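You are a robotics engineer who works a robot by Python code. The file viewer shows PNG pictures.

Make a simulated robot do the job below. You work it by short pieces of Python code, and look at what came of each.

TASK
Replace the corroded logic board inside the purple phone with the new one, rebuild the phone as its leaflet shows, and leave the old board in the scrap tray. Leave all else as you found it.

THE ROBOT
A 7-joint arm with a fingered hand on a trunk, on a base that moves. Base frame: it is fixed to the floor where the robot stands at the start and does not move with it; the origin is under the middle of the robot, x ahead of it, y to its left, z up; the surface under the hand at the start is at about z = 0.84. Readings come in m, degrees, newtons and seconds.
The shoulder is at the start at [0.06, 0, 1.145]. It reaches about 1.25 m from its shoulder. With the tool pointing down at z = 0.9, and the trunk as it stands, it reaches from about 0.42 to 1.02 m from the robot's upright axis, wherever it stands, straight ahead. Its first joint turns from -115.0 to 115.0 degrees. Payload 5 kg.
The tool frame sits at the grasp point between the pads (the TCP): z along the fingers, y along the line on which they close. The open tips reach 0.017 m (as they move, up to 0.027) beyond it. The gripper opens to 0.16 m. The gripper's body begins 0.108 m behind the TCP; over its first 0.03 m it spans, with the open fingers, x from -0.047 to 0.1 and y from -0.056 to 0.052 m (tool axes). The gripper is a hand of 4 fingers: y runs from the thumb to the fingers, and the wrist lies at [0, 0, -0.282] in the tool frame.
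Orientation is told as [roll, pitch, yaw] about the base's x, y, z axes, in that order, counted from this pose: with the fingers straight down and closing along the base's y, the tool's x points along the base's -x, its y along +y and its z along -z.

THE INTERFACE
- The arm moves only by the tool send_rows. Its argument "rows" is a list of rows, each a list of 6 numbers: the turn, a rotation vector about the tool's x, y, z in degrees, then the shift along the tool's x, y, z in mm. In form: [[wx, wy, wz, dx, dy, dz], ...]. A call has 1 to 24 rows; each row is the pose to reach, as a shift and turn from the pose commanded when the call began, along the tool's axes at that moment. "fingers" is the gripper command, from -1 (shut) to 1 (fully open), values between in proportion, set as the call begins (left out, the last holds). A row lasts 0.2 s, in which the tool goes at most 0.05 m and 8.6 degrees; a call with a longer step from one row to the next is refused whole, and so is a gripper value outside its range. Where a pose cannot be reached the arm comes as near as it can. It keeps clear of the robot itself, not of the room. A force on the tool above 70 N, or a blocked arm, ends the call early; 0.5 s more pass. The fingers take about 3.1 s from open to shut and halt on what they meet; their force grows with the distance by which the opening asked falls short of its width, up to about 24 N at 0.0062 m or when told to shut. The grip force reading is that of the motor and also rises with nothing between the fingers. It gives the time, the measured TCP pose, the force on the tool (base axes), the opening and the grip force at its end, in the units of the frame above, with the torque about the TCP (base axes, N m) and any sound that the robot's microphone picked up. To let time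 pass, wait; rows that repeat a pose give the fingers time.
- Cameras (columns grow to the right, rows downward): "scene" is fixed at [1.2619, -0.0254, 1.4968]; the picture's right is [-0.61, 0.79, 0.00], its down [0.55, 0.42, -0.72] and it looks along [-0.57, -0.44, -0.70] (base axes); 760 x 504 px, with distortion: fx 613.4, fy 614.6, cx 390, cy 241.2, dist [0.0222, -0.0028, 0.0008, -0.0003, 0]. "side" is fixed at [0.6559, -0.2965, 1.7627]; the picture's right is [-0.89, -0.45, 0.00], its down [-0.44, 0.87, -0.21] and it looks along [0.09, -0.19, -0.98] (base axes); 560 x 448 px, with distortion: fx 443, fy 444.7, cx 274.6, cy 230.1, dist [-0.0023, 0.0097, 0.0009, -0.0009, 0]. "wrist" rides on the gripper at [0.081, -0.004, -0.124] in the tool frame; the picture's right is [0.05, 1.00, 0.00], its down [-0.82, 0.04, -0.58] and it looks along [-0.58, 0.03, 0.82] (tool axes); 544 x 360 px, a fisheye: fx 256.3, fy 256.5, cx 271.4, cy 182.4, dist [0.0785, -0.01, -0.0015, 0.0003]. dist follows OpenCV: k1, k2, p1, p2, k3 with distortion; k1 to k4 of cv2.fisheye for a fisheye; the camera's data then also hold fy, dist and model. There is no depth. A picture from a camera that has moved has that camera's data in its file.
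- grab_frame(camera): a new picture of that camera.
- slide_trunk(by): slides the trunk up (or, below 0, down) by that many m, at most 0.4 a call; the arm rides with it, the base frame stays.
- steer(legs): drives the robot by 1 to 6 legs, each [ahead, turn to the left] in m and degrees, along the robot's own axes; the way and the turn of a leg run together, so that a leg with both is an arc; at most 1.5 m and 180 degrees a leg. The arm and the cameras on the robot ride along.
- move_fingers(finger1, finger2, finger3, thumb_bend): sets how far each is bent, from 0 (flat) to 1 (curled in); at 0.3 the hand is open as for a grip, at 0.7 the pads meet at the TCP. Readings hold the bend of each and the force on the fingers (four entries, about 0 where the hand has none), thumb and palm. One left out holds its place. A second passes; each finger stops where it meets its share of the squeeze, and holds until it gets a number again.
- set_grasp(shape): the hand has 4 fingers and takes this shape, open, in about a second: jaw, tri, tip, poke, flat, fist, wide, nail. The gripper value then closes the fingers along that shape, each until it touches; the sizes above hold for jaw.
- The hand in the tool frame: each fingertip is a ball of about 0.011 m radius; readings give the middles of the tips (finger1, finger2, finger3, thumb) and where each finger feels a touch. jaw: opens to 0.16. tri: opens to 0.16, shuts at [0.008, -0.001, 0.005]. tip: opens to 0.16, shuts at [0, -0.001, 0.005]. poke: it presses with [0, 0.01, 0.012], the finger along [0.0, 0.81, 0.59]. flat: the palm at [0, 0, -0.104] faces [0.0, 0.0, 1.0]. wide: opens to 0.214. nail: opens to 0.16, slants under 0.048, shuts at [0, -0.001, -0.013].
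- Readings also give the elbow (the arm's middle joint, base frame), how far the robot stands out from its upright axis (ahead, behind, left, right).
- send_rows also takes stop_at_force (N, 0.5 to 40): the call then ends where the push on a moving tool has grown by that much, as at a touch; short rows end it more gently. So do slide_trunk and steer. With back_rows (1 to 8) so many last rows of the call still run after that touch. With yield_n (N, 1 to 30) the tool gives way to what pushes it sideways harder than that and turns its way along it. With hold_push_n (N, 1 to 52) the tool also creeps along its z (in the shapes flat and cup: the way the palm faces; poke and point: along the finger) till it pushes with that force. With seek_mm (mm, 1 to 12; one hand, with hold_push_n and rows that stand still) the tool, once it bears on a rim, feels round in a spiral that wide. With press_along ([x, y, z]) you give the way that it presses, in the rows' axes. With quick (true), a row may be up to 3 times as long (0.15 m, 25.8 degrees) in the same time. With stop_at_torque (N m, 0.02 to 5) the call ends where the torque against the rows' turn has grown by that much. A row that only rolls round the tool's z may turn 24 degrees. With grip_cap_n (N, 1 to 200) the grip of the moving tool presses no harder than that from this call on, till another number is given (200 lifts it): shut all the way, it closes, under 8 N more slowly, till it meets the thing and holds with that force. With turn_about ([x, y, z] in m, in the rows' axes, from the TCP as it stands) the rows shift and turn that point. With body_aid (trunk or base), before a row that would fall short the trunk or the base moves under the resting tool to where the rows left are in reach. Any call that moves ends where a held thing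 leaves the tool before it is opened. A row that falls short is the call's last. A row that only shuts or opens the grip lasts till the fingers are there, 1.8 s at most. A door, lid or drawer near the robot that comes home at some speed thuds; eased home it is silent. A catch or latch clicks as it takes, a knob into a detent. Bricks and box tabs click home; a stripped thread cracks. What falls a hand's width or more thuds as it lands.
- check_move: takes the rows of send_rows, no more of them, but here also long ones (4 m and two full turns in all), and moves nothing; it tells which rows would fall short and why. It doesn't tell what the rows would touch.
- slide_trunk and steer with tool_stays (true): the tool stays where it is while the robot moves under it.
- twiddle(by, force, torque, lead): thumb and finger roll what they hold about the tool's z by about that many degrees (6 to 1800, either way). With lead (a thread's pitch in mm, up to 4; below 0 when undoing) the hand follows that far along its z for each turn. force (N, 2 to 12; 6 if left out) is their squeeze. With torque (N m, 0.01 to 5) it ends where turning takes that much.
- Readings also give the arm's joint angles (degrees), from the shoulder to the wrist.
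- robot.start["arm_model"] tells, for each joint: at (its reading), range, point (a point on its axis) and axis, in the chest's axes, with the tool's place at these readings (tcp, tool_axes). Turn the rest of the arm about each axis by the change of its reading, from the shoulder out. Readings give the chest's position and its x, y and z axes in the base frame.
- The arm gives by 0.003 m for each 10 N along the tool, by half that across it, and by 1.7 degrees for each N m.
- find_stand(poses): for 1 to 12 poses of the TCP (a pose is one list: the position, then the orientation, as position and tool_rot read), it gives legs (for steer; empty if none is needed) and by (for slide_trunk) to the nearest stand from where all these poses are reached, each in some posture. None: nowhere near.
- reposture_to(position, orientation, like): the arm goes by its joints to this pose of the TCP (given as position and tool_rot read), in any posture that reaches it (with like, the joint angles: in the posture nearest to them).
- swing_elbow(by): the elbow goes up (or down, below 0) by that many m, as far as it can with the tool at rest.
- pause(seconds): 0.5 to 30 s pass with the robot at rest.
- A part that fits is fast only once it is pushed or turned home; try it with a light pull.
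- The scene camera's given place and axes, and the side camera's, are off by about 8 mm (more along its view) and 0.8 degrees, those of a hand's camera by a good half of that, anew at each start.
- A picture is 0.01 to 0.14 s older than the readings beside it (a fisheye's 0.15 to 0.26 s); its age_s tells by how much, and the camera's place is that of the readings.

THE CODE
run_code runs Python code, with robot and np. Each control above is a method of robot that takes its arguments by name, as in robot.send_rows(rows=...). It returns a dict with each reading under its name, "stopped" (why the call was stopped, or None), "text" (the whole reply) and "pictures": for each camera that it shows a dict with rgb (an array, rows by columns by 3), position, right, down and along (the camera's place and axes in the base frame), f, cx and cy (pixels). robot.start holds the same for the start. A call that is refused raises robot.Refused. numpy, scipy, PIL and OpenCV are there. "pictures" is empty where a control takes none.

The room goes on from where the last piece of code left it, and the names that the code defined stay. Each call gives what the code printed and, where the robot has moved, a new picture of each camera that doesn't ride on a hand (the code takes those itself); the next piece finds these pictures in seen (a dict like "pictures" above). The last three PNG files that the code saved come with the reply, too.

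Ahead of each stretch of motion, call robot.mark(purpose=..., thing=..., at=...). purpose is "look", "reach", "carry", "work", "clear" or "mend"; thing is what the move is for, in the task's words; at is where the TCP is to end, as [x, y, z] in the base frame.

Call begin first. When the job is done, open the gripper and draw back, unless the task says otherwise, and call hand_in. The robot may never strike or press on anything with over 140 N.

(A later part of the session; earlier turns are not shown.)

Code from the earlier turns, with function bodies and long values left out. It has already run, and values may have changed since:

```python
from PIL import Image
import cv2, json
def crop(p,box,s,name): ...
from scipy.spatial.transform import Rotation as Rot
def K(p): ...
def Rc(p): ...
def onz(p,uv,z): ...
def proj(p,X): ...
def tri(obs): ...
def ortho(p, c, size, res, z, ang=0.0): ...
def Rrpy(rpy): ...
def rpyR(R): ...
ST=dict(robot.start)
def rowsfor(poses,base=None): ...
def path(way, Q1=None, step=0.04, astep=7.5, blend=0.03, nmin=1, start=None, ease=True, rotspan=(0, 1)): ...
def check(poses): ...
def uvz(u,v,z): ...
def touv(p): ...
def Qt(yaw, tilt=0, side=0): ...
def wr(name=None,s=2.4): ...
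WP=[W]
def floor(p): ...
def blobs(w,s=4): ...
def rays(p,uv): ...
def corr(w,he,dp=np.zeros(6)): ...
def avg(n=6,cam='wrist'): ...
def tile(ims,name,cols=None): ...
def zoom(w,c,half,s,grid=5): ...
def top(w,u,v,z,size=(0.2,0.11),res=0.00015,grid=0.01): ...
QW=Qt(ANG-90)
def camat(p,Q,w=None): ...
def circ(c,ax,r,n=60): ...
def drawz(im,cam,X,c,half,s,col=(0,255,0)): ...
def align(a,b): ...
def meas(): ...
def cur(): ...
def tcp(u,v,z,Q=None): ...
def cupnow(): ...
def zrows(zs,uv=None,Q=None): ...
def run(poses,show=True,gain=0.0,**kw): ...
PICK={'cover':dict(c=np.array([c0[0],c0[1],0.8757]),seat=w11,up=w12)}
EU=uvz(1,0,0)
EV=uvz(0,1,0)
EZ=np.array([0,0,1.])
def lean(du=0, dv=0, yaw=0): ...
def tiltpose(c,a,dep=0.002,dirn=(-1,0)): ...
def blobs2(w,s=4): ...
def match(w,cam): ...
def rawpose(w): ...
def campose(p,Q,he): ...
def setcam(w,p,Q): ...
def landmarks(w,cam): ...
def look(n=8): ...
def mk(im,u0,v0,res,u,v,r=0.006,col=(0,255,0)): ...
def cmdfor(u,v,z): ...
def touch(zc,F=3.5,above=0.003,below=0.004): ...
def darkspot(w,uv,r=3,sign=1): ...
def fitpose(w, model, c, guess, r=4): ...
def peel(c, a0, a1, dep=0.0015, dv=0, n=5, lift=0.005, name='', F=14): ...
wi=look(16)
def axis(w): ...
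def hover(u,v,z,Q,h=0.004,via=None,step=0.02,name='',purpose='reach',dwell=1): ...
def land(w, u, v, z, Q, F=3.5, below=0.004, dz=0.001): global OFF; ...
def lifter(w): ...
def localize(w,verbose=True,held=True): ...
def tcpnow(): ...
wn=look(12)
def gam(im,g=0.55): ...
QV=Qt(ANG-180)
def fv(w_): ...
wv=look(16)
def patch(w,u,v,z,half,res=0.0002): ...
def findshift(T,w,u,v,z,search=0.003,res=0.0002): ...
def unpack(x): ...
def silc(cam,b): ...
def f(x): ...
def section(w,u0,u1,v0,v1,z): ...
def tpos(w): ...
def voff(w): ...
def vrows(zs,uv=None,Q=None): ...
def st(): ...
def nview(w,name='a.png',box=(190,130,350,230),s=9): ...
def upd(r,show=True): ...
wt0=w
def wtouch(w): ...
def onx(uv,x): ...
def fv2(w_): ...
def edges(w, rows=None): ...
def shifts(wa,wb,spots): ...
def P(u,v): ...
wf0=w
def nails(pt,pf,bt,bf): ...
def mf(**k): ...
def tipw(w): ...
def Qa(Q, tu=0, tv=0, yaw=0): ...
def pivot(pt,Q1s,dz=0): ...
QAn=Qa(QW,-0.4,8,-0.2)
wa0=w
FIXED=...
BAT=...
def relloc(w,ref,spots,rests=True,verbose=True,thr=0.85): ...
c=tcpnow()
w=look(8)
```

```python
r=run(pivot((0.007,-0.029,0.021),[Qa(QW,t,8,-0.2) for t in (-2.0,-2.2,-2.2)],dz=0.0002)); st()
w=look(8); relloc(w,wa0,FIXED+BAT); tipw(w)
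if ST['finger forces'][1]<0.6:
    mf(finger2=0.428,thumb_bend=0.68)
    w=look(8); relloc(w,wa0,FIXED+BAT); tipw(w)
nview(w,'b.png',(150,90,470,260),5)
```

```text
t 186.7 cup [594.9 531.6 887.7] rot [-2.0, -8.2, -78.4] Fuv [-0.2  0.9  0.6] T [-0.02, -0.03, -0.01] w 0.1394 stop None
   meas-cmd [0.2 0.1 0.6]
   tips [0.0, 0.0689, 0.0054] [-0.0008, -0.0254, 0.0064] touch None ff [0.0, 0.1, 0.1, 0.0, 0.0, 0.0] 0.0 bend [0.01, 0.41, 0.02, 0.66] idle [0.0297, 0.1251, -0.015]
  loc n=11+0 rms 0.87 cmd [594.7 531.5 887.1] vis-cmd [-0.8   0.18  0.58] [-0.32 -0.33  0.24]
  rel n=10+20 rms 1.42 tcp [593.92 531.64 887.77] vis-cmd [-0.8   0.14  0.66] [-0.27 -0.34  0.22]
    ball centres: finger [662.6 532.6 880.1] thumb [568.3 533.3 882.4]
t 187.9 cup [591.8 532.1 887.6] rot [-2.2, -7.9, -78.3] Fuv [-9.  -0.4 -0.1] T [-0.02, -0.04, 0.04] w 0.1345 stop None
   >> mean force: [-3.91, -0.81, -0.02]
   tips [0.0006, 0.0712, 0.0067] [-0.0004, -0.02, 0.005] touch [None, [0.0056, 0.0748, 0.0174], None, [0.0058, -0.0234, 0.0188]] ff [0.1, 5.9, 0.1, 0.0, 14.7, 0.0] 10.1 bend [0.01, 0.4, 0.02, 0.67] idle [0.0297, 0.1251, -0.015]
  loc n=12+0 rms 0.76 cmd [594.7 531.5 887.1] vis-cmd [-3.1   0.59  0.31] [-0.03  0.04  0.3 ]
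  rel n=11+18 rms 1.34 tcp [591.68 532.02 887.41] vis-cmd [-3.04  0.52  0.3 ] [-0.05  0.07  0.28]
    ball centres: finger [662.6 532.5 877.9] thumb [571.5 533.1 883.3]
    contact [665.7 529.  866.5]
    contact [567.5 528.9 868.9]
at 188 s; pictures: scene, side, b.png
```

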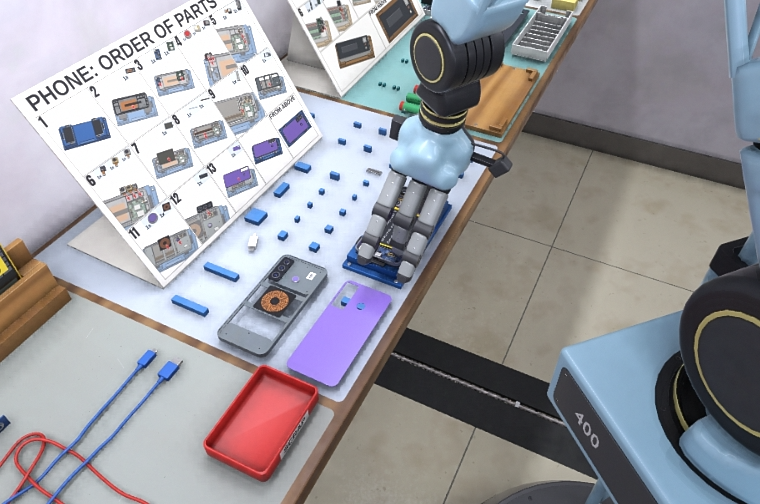

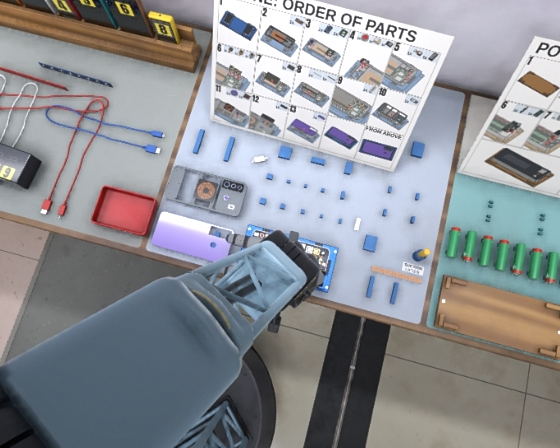

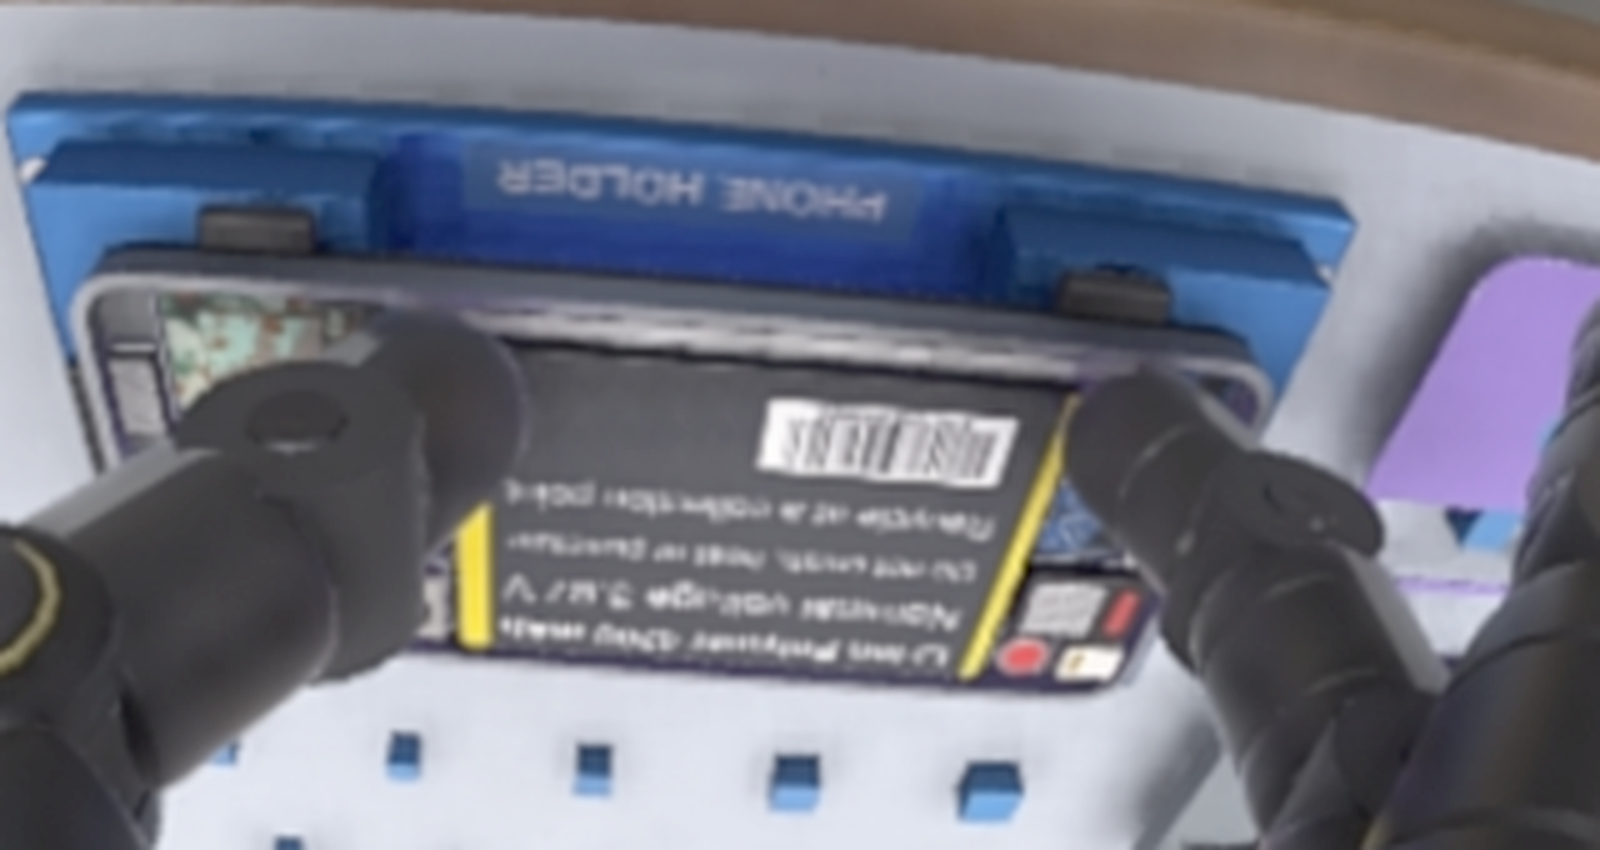

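```python
c=tcpnow(); QAn2=cur()[1]; robot.mark(purpose='work',thing='antenna lead',at=list(uvz(c[0]-0.003,c[1],0.896)))
r=run([(uvz(c[0]-0.0015,c[1]+0.0002,c[2]),QAn2),(uvz(c[0]-0.003,c[1]+0.0003,c[2]),QAn2),(uvz(c[0]-0.003,c[1]+0.0003,c[2]),QAn2)]); st()
w=look(8); relloc(w,wa0,FIXED+BAT); tipw(w)
PICK['antenna']={'seat':w,'cmd':cur(),'touch':ST['touch'],'tips':ST['fingertips'],'hover':wa0}
c=tcpnow()
r=run(vrows(c[2]+np.array([0.0007,0.0015,0.0025,0.0035,0.0045,0.006,0.008,0.010,0.010]))); st()
w=look(8); relloc(w,wa0,FIXED+BAT); tipw(w)
nview(w,'b.png',(150,90,470,260),5)
```

```text
t 189.1 cup [591.5 532.1 888.6] rot [-2.2, -7.9, -78.4] Fuv [-0.3 -0.8  0.2] T [-0.01, -0.05, 0.0] w 0.13 stop stopped in row 3: the held thing left the tool; the commanded pose is now the measured one
   >> heard: pop
   >> stopped in row 3: the held thing left the tool; the commanded pose is now the measured one
   tips [0.0005, 0.0729, 0.0056] [-0.0005, -0.0154, 0.0045] touch None ff [0.1, 0.0, 0.0, 0.0, 0.0, 0.0] 0.0 bend [0.01, 0.39, 0.02, 0.68] idle [0.0297, 0.1251, -0.015]
  loc n=12+0 rms 0.81 cmd [591.5 532.1 888.6] vis-cmd [ 0.02 -0.08 -0.47] [-0.06 -0.1   0.07]
  rel n=11+18 rms 1.21 tcp [591.65 532.01 888.26] vis-cmd [ 0.11 -0.11 -0.34] [-0.01 -0.1   0.03]
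    ball centres: finger [664.3 532.4 880. ] thumb [576.1 533.1 884.4]
t 191.9 cup [590.6 531.1 897.7] rot [-2.1, -7.9, -78.4] Fuv [-0.2 -0.1 -0.1] T [-0.02, -0.01, 0.02] w 0.1306 stop None
   meas-cmd [-0.9 -1.  -0.9]
   tips [0.0, 0.0665, 0.006] [0.0002, -0.0166, 0.0041] touch None ff [0.1, 0.0, 0.0, 0.0, 0.1, 0.0] 0.0 bend [0.01, 0.42, 0.02, 0.68] idle [0.0297, 0.1251, -0.015]
  loc n=12+0 rms 0.80 cmd [591.5 532.1 898.6] vis-cmd [-0.42  0.13 -1.64] [-0.02 -0.07  0.04]
  rel n=11+19 rms 1.41 tcp [591.21 532.01 897.05] vis-cmd [-0.33 -0.11 -1.55] [-0.04 -0.09  0.02]
    ball centres: finger [657.4 533.  888.7] thumb [574.5 532.3 893.6]
at 192 s; pictures: scene, side, b.png
```

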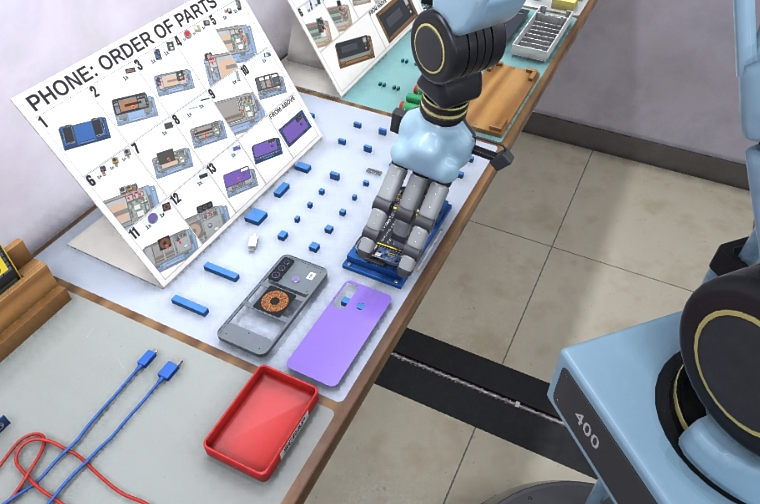

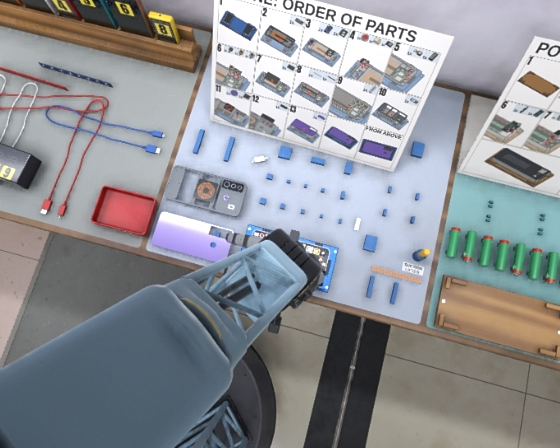

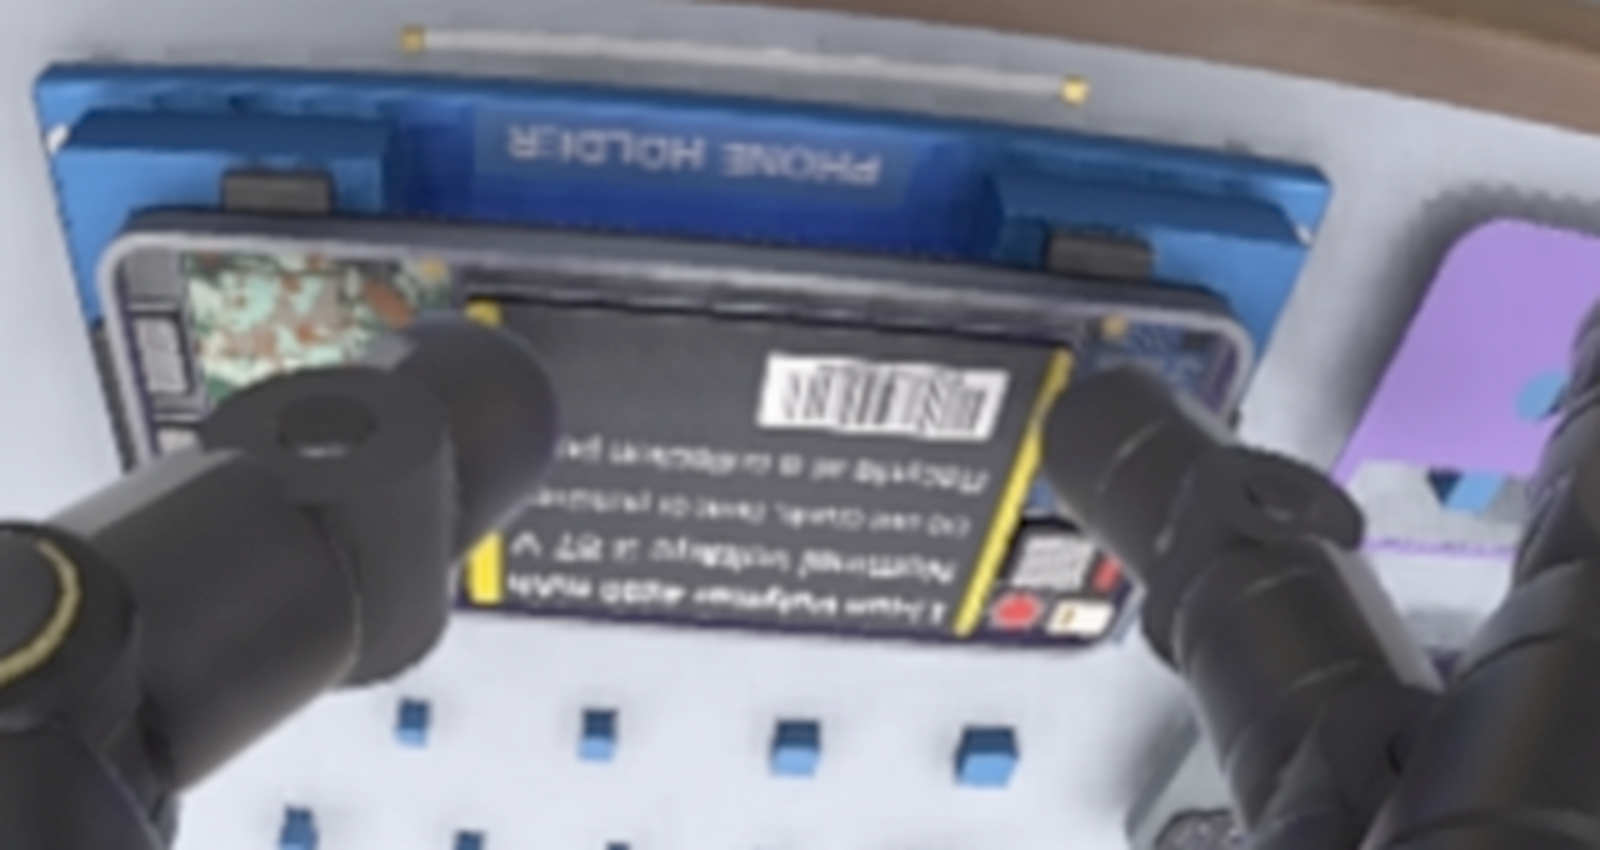

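```python
w=look(24); relloc(w,wa0,FIXED+BAT); wm=w
a=gam(top(w,0.615,0.497,0.8435,(0.14,0.04),0.0001,0.005),0.8); Image.fromarray(a).save('a.png')
i1=np.array(crop(w,(220,88,250,108),24,'x.png')); i2=np.array(crop(w,(348,98,378,118),24,'x.png'))
j1=np.array(crop(wf0,(183,121,213,141),24,'x.png')); j2=np.array(crop(wf0,(320,129,350,149),24,'x.png'))
Image.fromarray(np.vstack([np.hstack([i1,i2]),np.hstack([j1,j2])])).save('b.png')
sc=avg(12,'scene'); crop(sc,(360,180,480,300),9,'c.png')
```

```text
loc n=12+0 rms 0.77 cmd [591.5 532.1 898.6] vis-cmd [-0.4   0.12 -1.65] [-0.02 -0.07  0.04]
  rel n=11+19 rms 1.40 tcp [591.21 532.01 897.05] vis-cmd [-0.33 -0.11 -1.55] [-0.04 -0.09  0.01]
at 192 s; pictures: x.png, b.png, c.png
```

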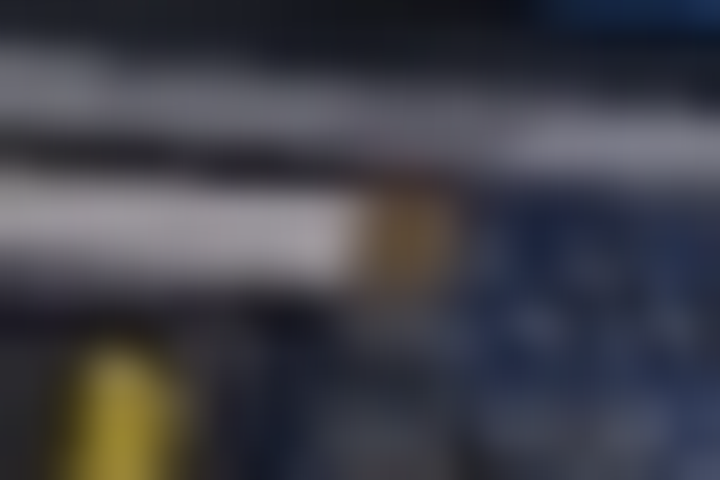

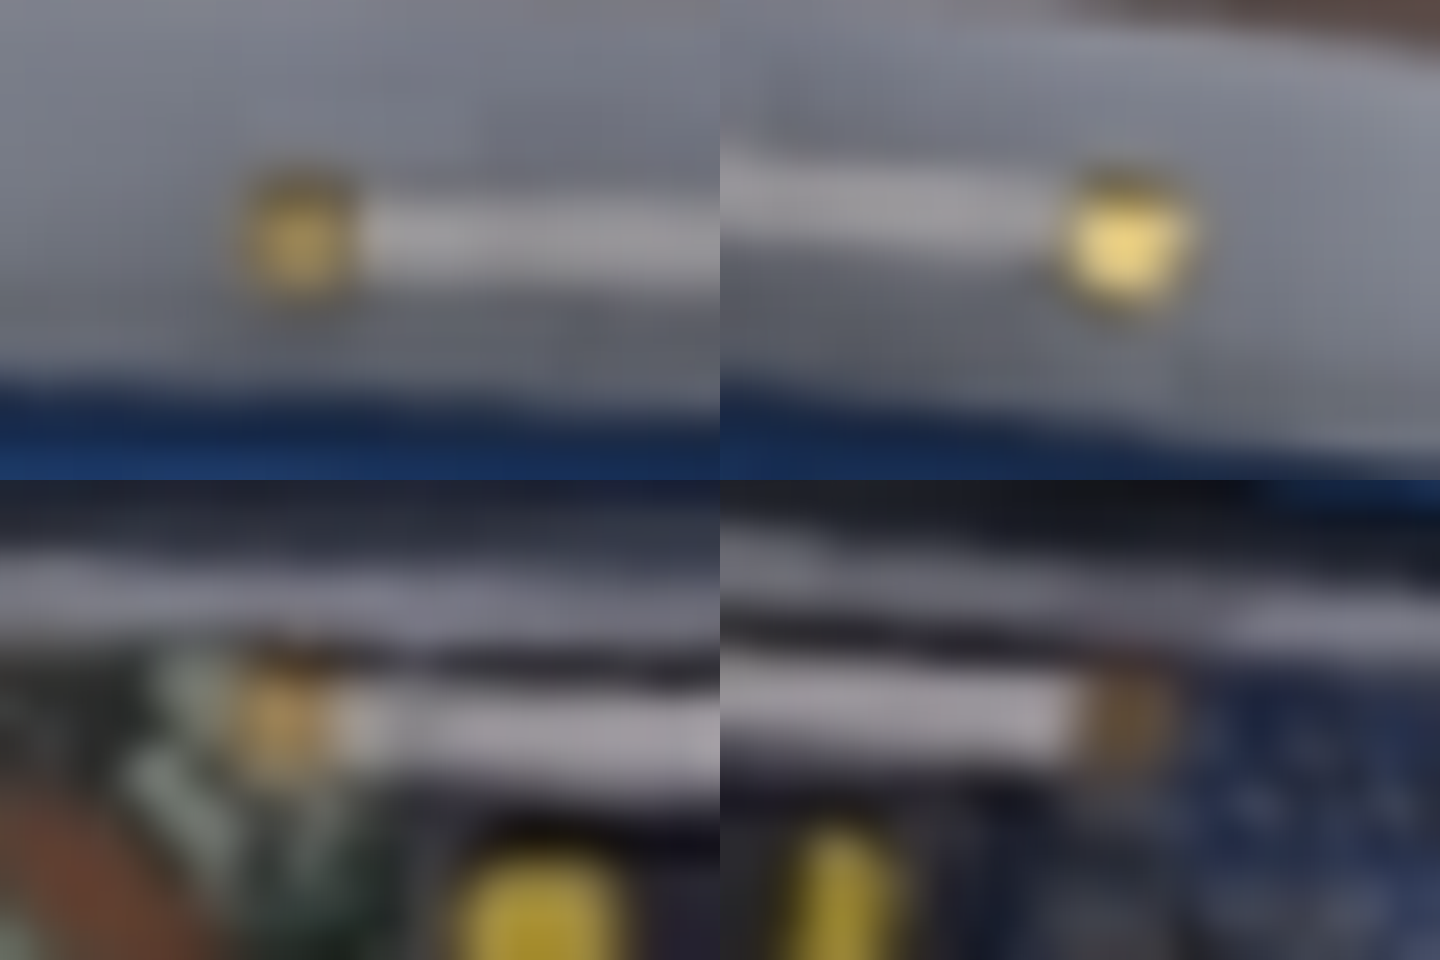

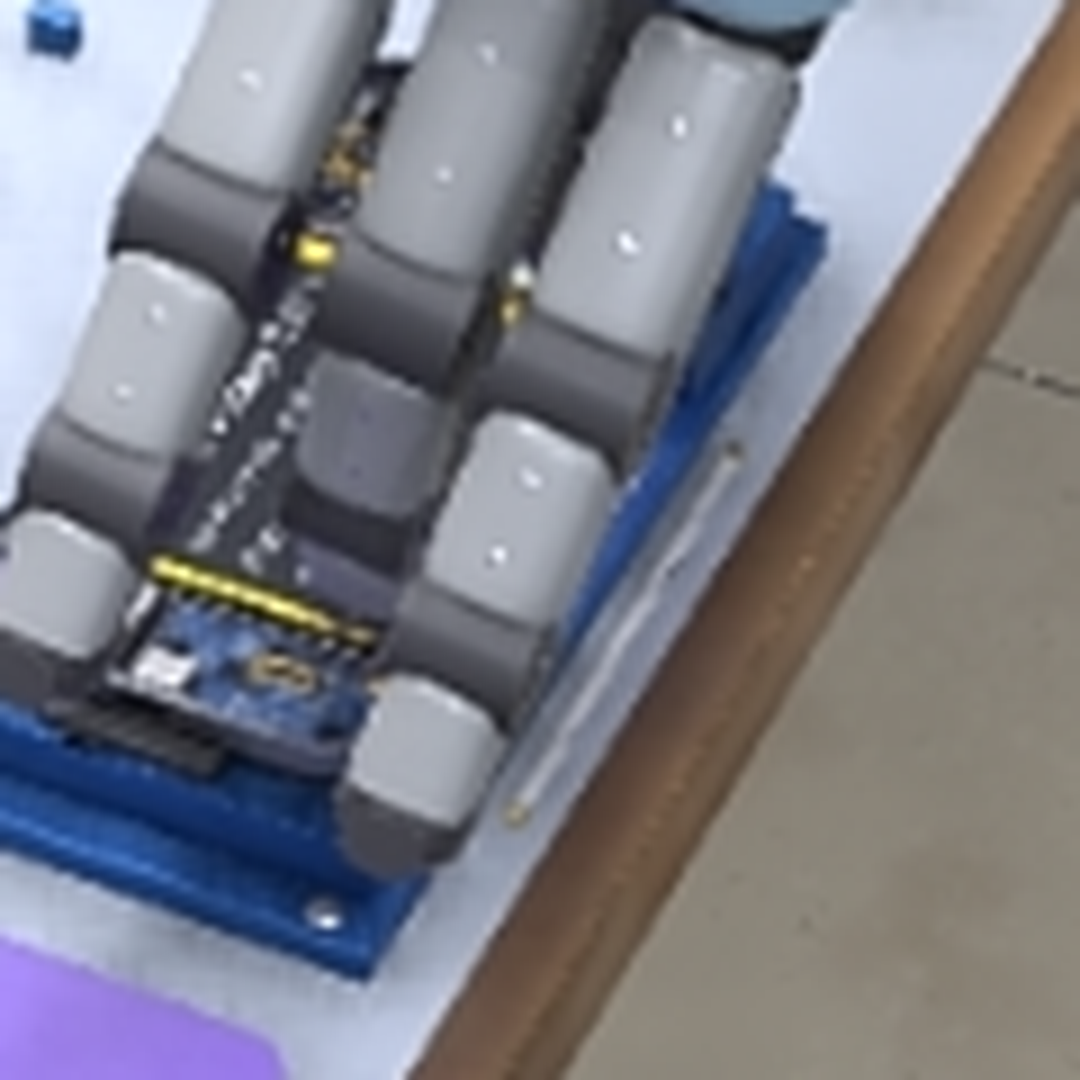

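View a.png

```text
The path a.png is not an absolute path, it should start with `/`. Maybe you meant /a.png?
```

```python
import os; print(os.getcwd())
a=gam(top(wm,0.615,0.500,0.8435,(0.14,0.04),0.0001,0.005),0.8); Image.fromarray(a).save('a.png')
for i,p in enumerate(WP[:5]): print(i,(touv(p['position'])*1000).round())
crop(sc,(170,60,290,150),12,'c.png')
```

```text
/workdir/runs/start0
0 [ 272.  516. 1157.]
1 [ 278.  420. 1356.]
2 [ 837.  414. 1315.]
3 [ 859.  488. 1146.]
4 [ 598.  491. 1107.]
at 192 s; pictures: a.png, c.png
```

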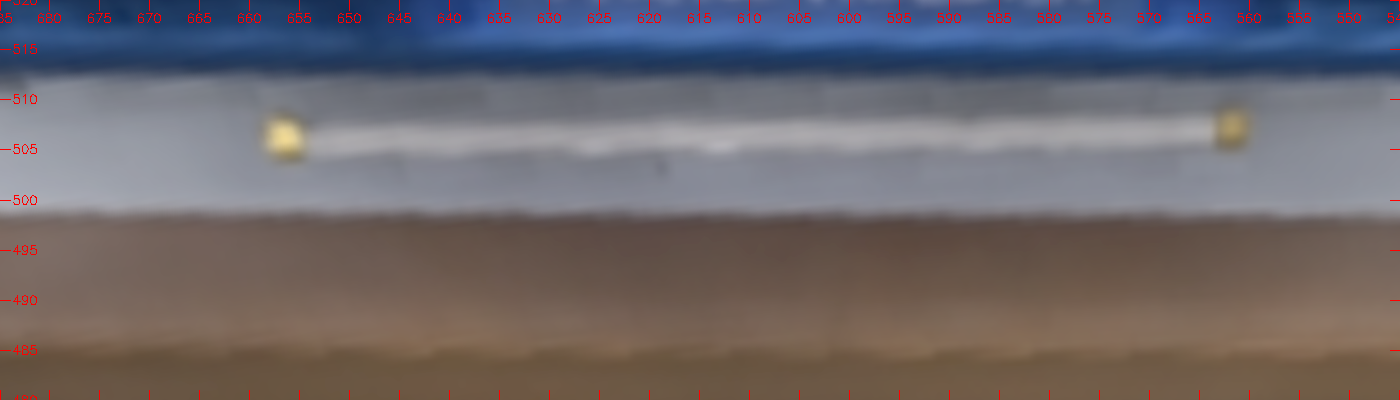

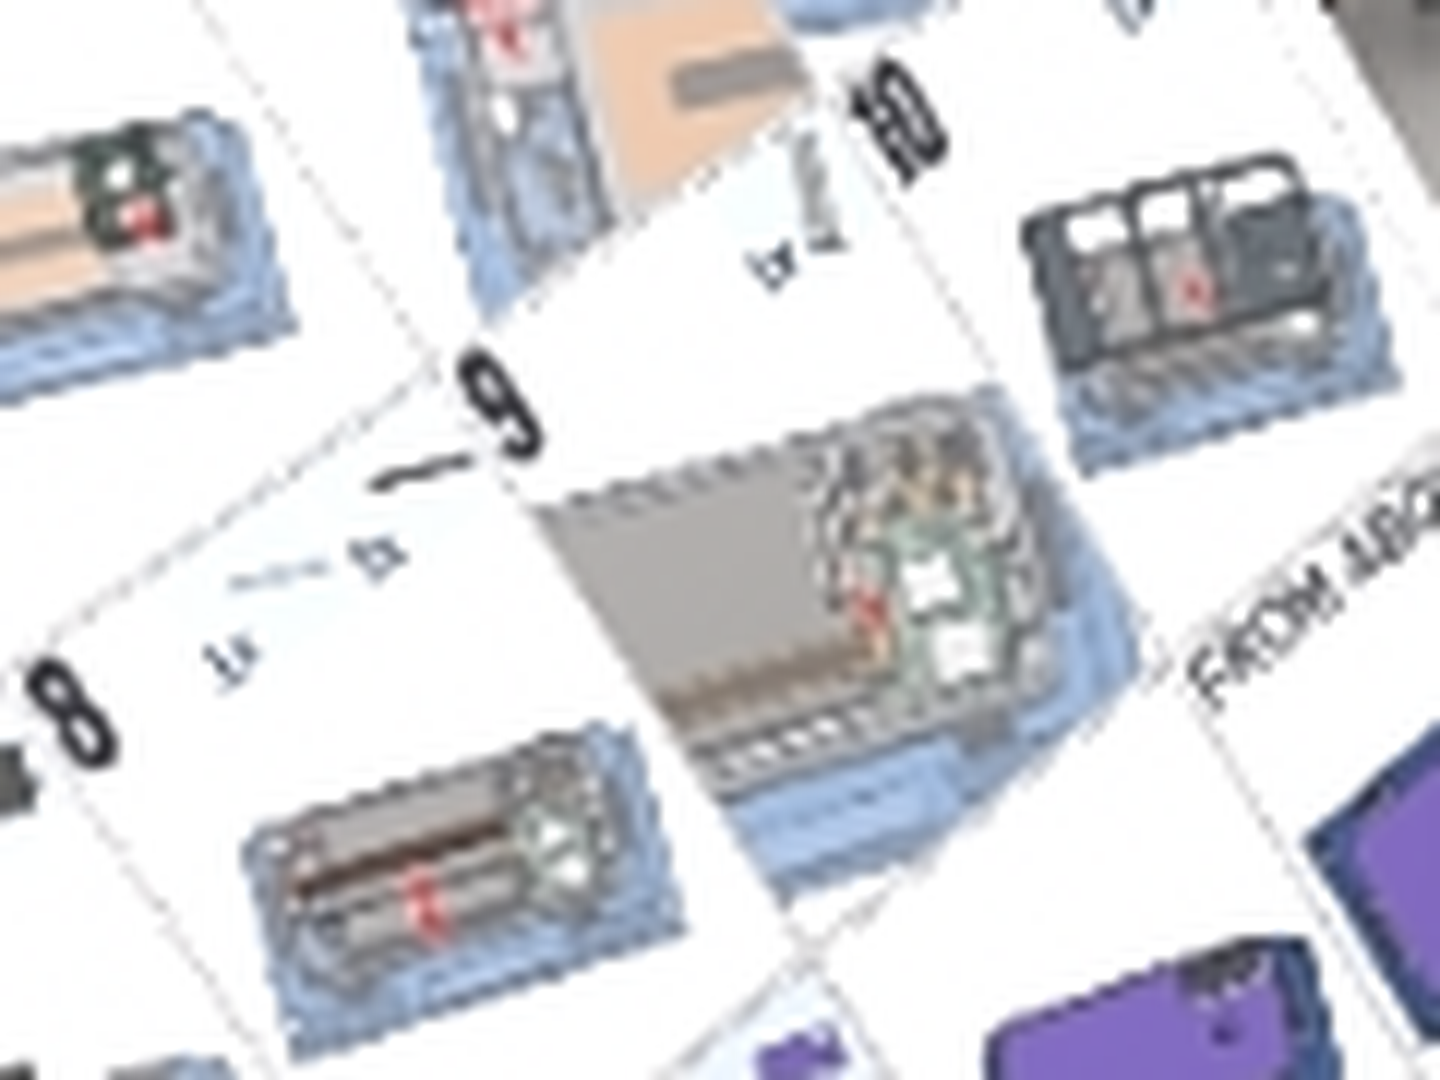

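```python
def vprof(w,u0,u1,v,z,half=0.006,slope=0):
    vs=np.arange(-half,half+1e-9,0.0001); us=np.arange(u0,u1+1e-9,0.0002); U,V=np.meshgrid(us,vs)
    X=U[...,None]*EU+(v+V+slope*(U-(u0+u1)/2))[...,None]*EV+z*EZ; uv=proj(w,X.reshape(-1,3)).reshape(len(vs),len(us),2).astype(np.float32)
    return vs*1000,cv2.remap(w['rgb'].astype(np.float32),uv[...,0],uv[...,1],cv2.INTER_CUBIC).mean(1)
def plot(series,size=(520,300),yr=(0,200)):
    im=np.full((size[1],size[0],3),255,np.uint8)
    for x in range(-6,7): X=int((x+6)/12*size[0]); cv2.line(im,(X,0),(X,size[1]),(225,225,225) if x else (150,150,150),1)
    for xs,ys,col in series:
        pts=np.c_[(xs+6)/12*size[0],size[1]-(ys-yr[0])/(yr[1]-yr[0])*size[1]].astype(np.int32); cv2.polylines(im,[pts],False,col,2)
    return im
ims=[]
for nm,w_,uf,un,vf,vn,z in (('wv',wv,0.6624,0.568,0.5297,0.5295,0.8695),('wn',wn,0.6626,0.568,0.5297,0.5295,0.8695),('wf0',wf0,0.6626,0.568,0.5297,0.5295,0.8695),('wa0',wa0,0.6626,0.568,0.5297,0.5295,0.8695),('now',wm,0.6565,0.5617,0.5060,0.5070,0.8435)):
    cp=touv(w_['position'])
    for u,v,s in ((uf,vf,-1),(un,vn,1)):
        x,g=vprof(w_,u-0.0006,u+0.0006,v,z); x,c=vprof(w_,*sorted((u+s*0.004,u+s*0.012)),v+(0.00008*s*-1 if nm=='now' else 0),z)
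        im=plot([(x,g.mean(1),(200,120,0)),(x,2*(g[:,0]-g[:,2])+40,(255,0,0)),(x,c.mean(1),(0,0,0))],yr=(0,220)); cv2.putText(im,'%s u%.0f ang %.0f'%(nm,u*1000,np.degrees(np.arctan2(v-cp[1],cp[2]-z))),(5,20),0,0.6,(0,0,255)); ims.append(im)
Image.fromarray(np.vstack([np.hstack(ims[i:i+2]) for i in range(0,10,2)])).save('a.png')
```

```text
at 192 s; pictures: a.png
```

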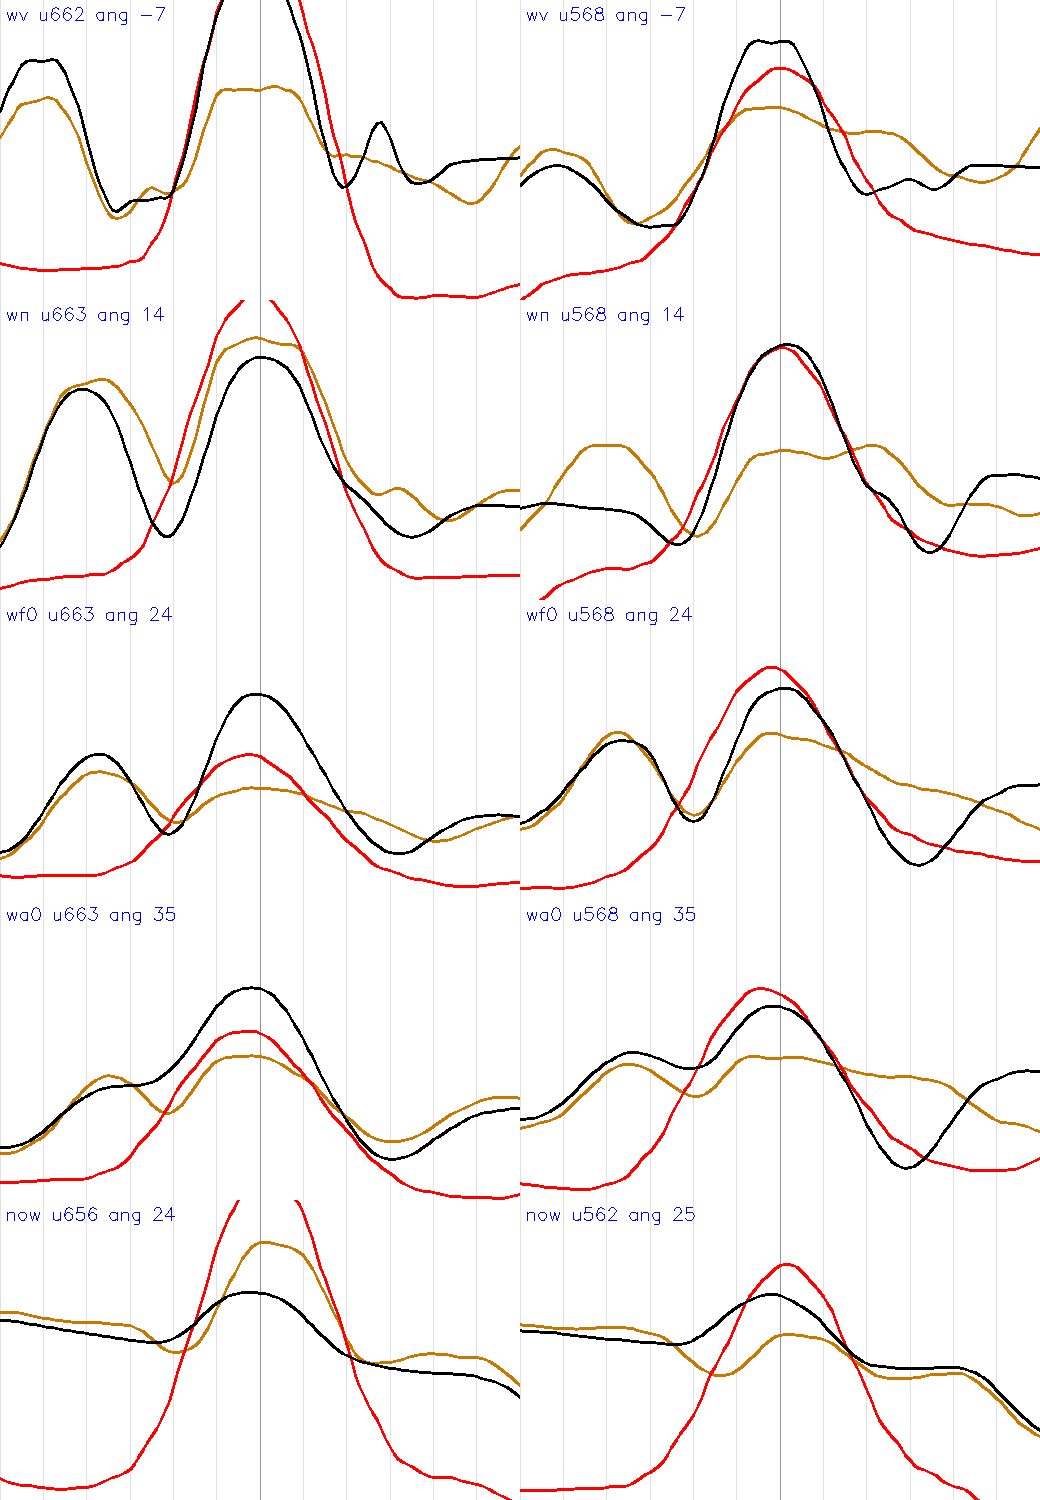

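```python
ims=[]
for w_ in (wn,wi,wt0,PICK['bracket']['up']):
    ims.append(gam(top(w_,0.548,0.578,0.871,(0.06,0.05),0.00008,0.005),0.7)); print((touv(w_['position'])*1000).round())
Image.fromarray(np.vstack([np.hstack(ims[:2]),np.hstack(ims[2:])])).save('a.png')
```

```text
[ 561.  490. 1029.]
[ 553.  503. 1059.]
[ 651.  546. 1023.]
[ 647.  549. 1020.]
at 192 s; pictures: a.png
```

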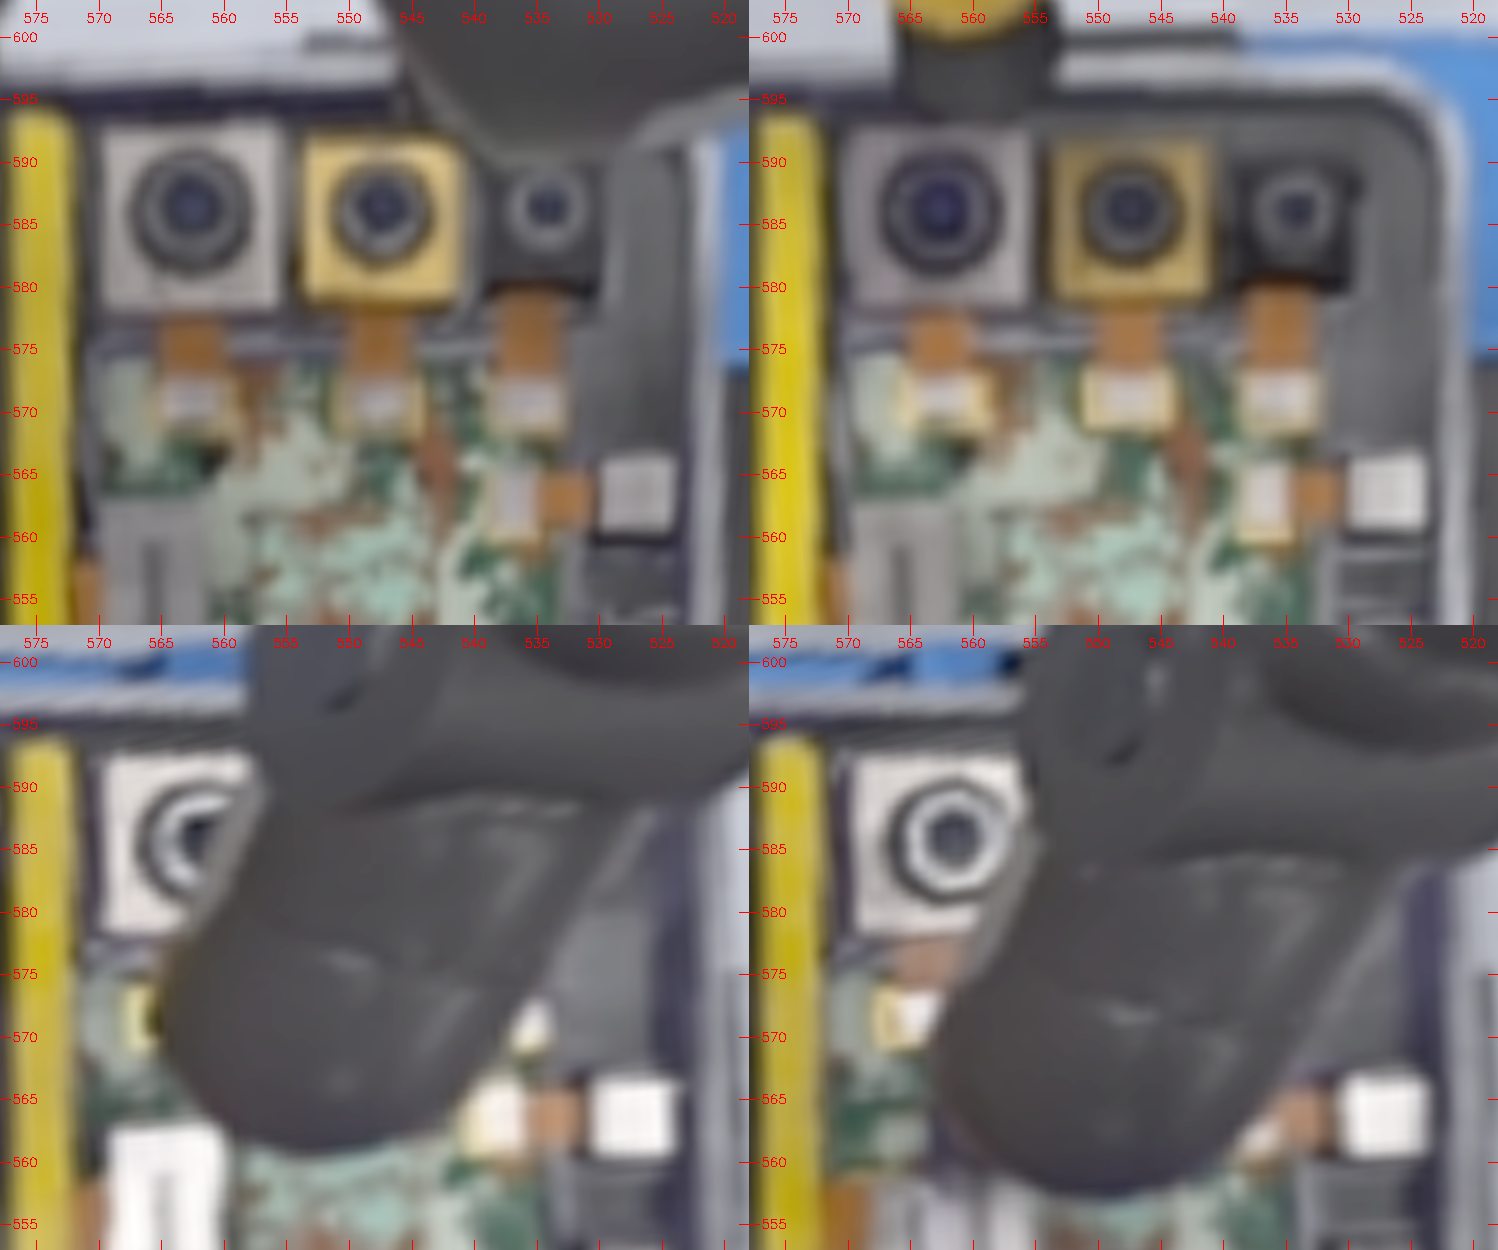

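```python
robot.mark(purpose='reach',thing='big rear camera',at=list(uvz(0.5626,0.5876,0.870)))
upd(robot.set_grasp(shape='nail'))
ps=path([uvz(0.580,0.55,0.908),uvz(0.5612,0.587,0.903),uvz(0.5612,0.587,0.893)],QV,step=0.01,astep=7.0,blend=0.02,rotspan=(0,0.92)); print(len(ps))
run(ps,fingers=fv(0.011),grip_cap_n=200); st()
run(vrows([0.888,0.882,0.878,0.877,0.877])); st()
w=look(10); relloc(w,wv,FIXED+BAT); tipw(w); wc0=w
nview(w,'a.png',(190,130,350,230),9)
Image.fromarray(gam(top(w,0.61,0.507,0.8435,(0.14,0.03),0.0001,0.005),0.8)).save('b.png')
```

```text
t 192.8 cup [590.7 531.3 897.6] rot [-2.1, -7.9, -78.4] Fuv [ 0.   0.  -0.2] T [-0.04, -0.01, -0.02] w 0.1591 stop None
23
t 197.8 cup [561.2 586.7 891.3] rot [0.2, 0.1, -168.3] Fuv [-0.4  0.1  0.2] T [0.0, -0.01, 0.02] w 0.0108 stop None
   meas-cmd [ 0.  -0.3 -1.7]
   tips [-0.0001, 0.0162, -0.0121] [0.0005, -0.0185, -0.0139] touch None ff [0.1, 0.0, 0.0, 0.0, 0.1, 0.0] 0.1 bend [0.02, 0.72, 0.03, 0.58] idle [0.0297, 0.1251, -0.015]
t 198.9 cup [560.8 587.5 876.6] rot [0.2, 0.1, -168.3] Fuv [-0.5 -0.8 -0.3] T [-0.02, -0.03, -0.02] w 0.0108 stop None
   meas-cmd [-0.4  0.5 -0.4]
   tips [-0.0001, 0.0162, -0.0121] [0.0005, -0.0185, -0.0139] touch None ff [0.1, 0.0, 0.1, 0.0, 0.0, 0.1] 0.1 bend [0.02, 0.72, 0.03, 0.58] idle [0.0297, 0.1251, -0.015]
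  loc n=12+0 rms 2.66 cmd [561.2 587.  877. ] vis-cmd [-0.01  0.03  0.41] [-0.23 -0.1   0.27]
  rel n=8+5 rms 0.92 tcp [561.21 586.96 877.55] vis-cmd [ 0.01 -0.04  0.55] [-0.22 -0.14  0.33]
    ball centres: finger [561.2 603.1 889.7] thumb [561.6 568.4 891.4]
at 199 s; pictures: scene, side, a.png, b.png
```

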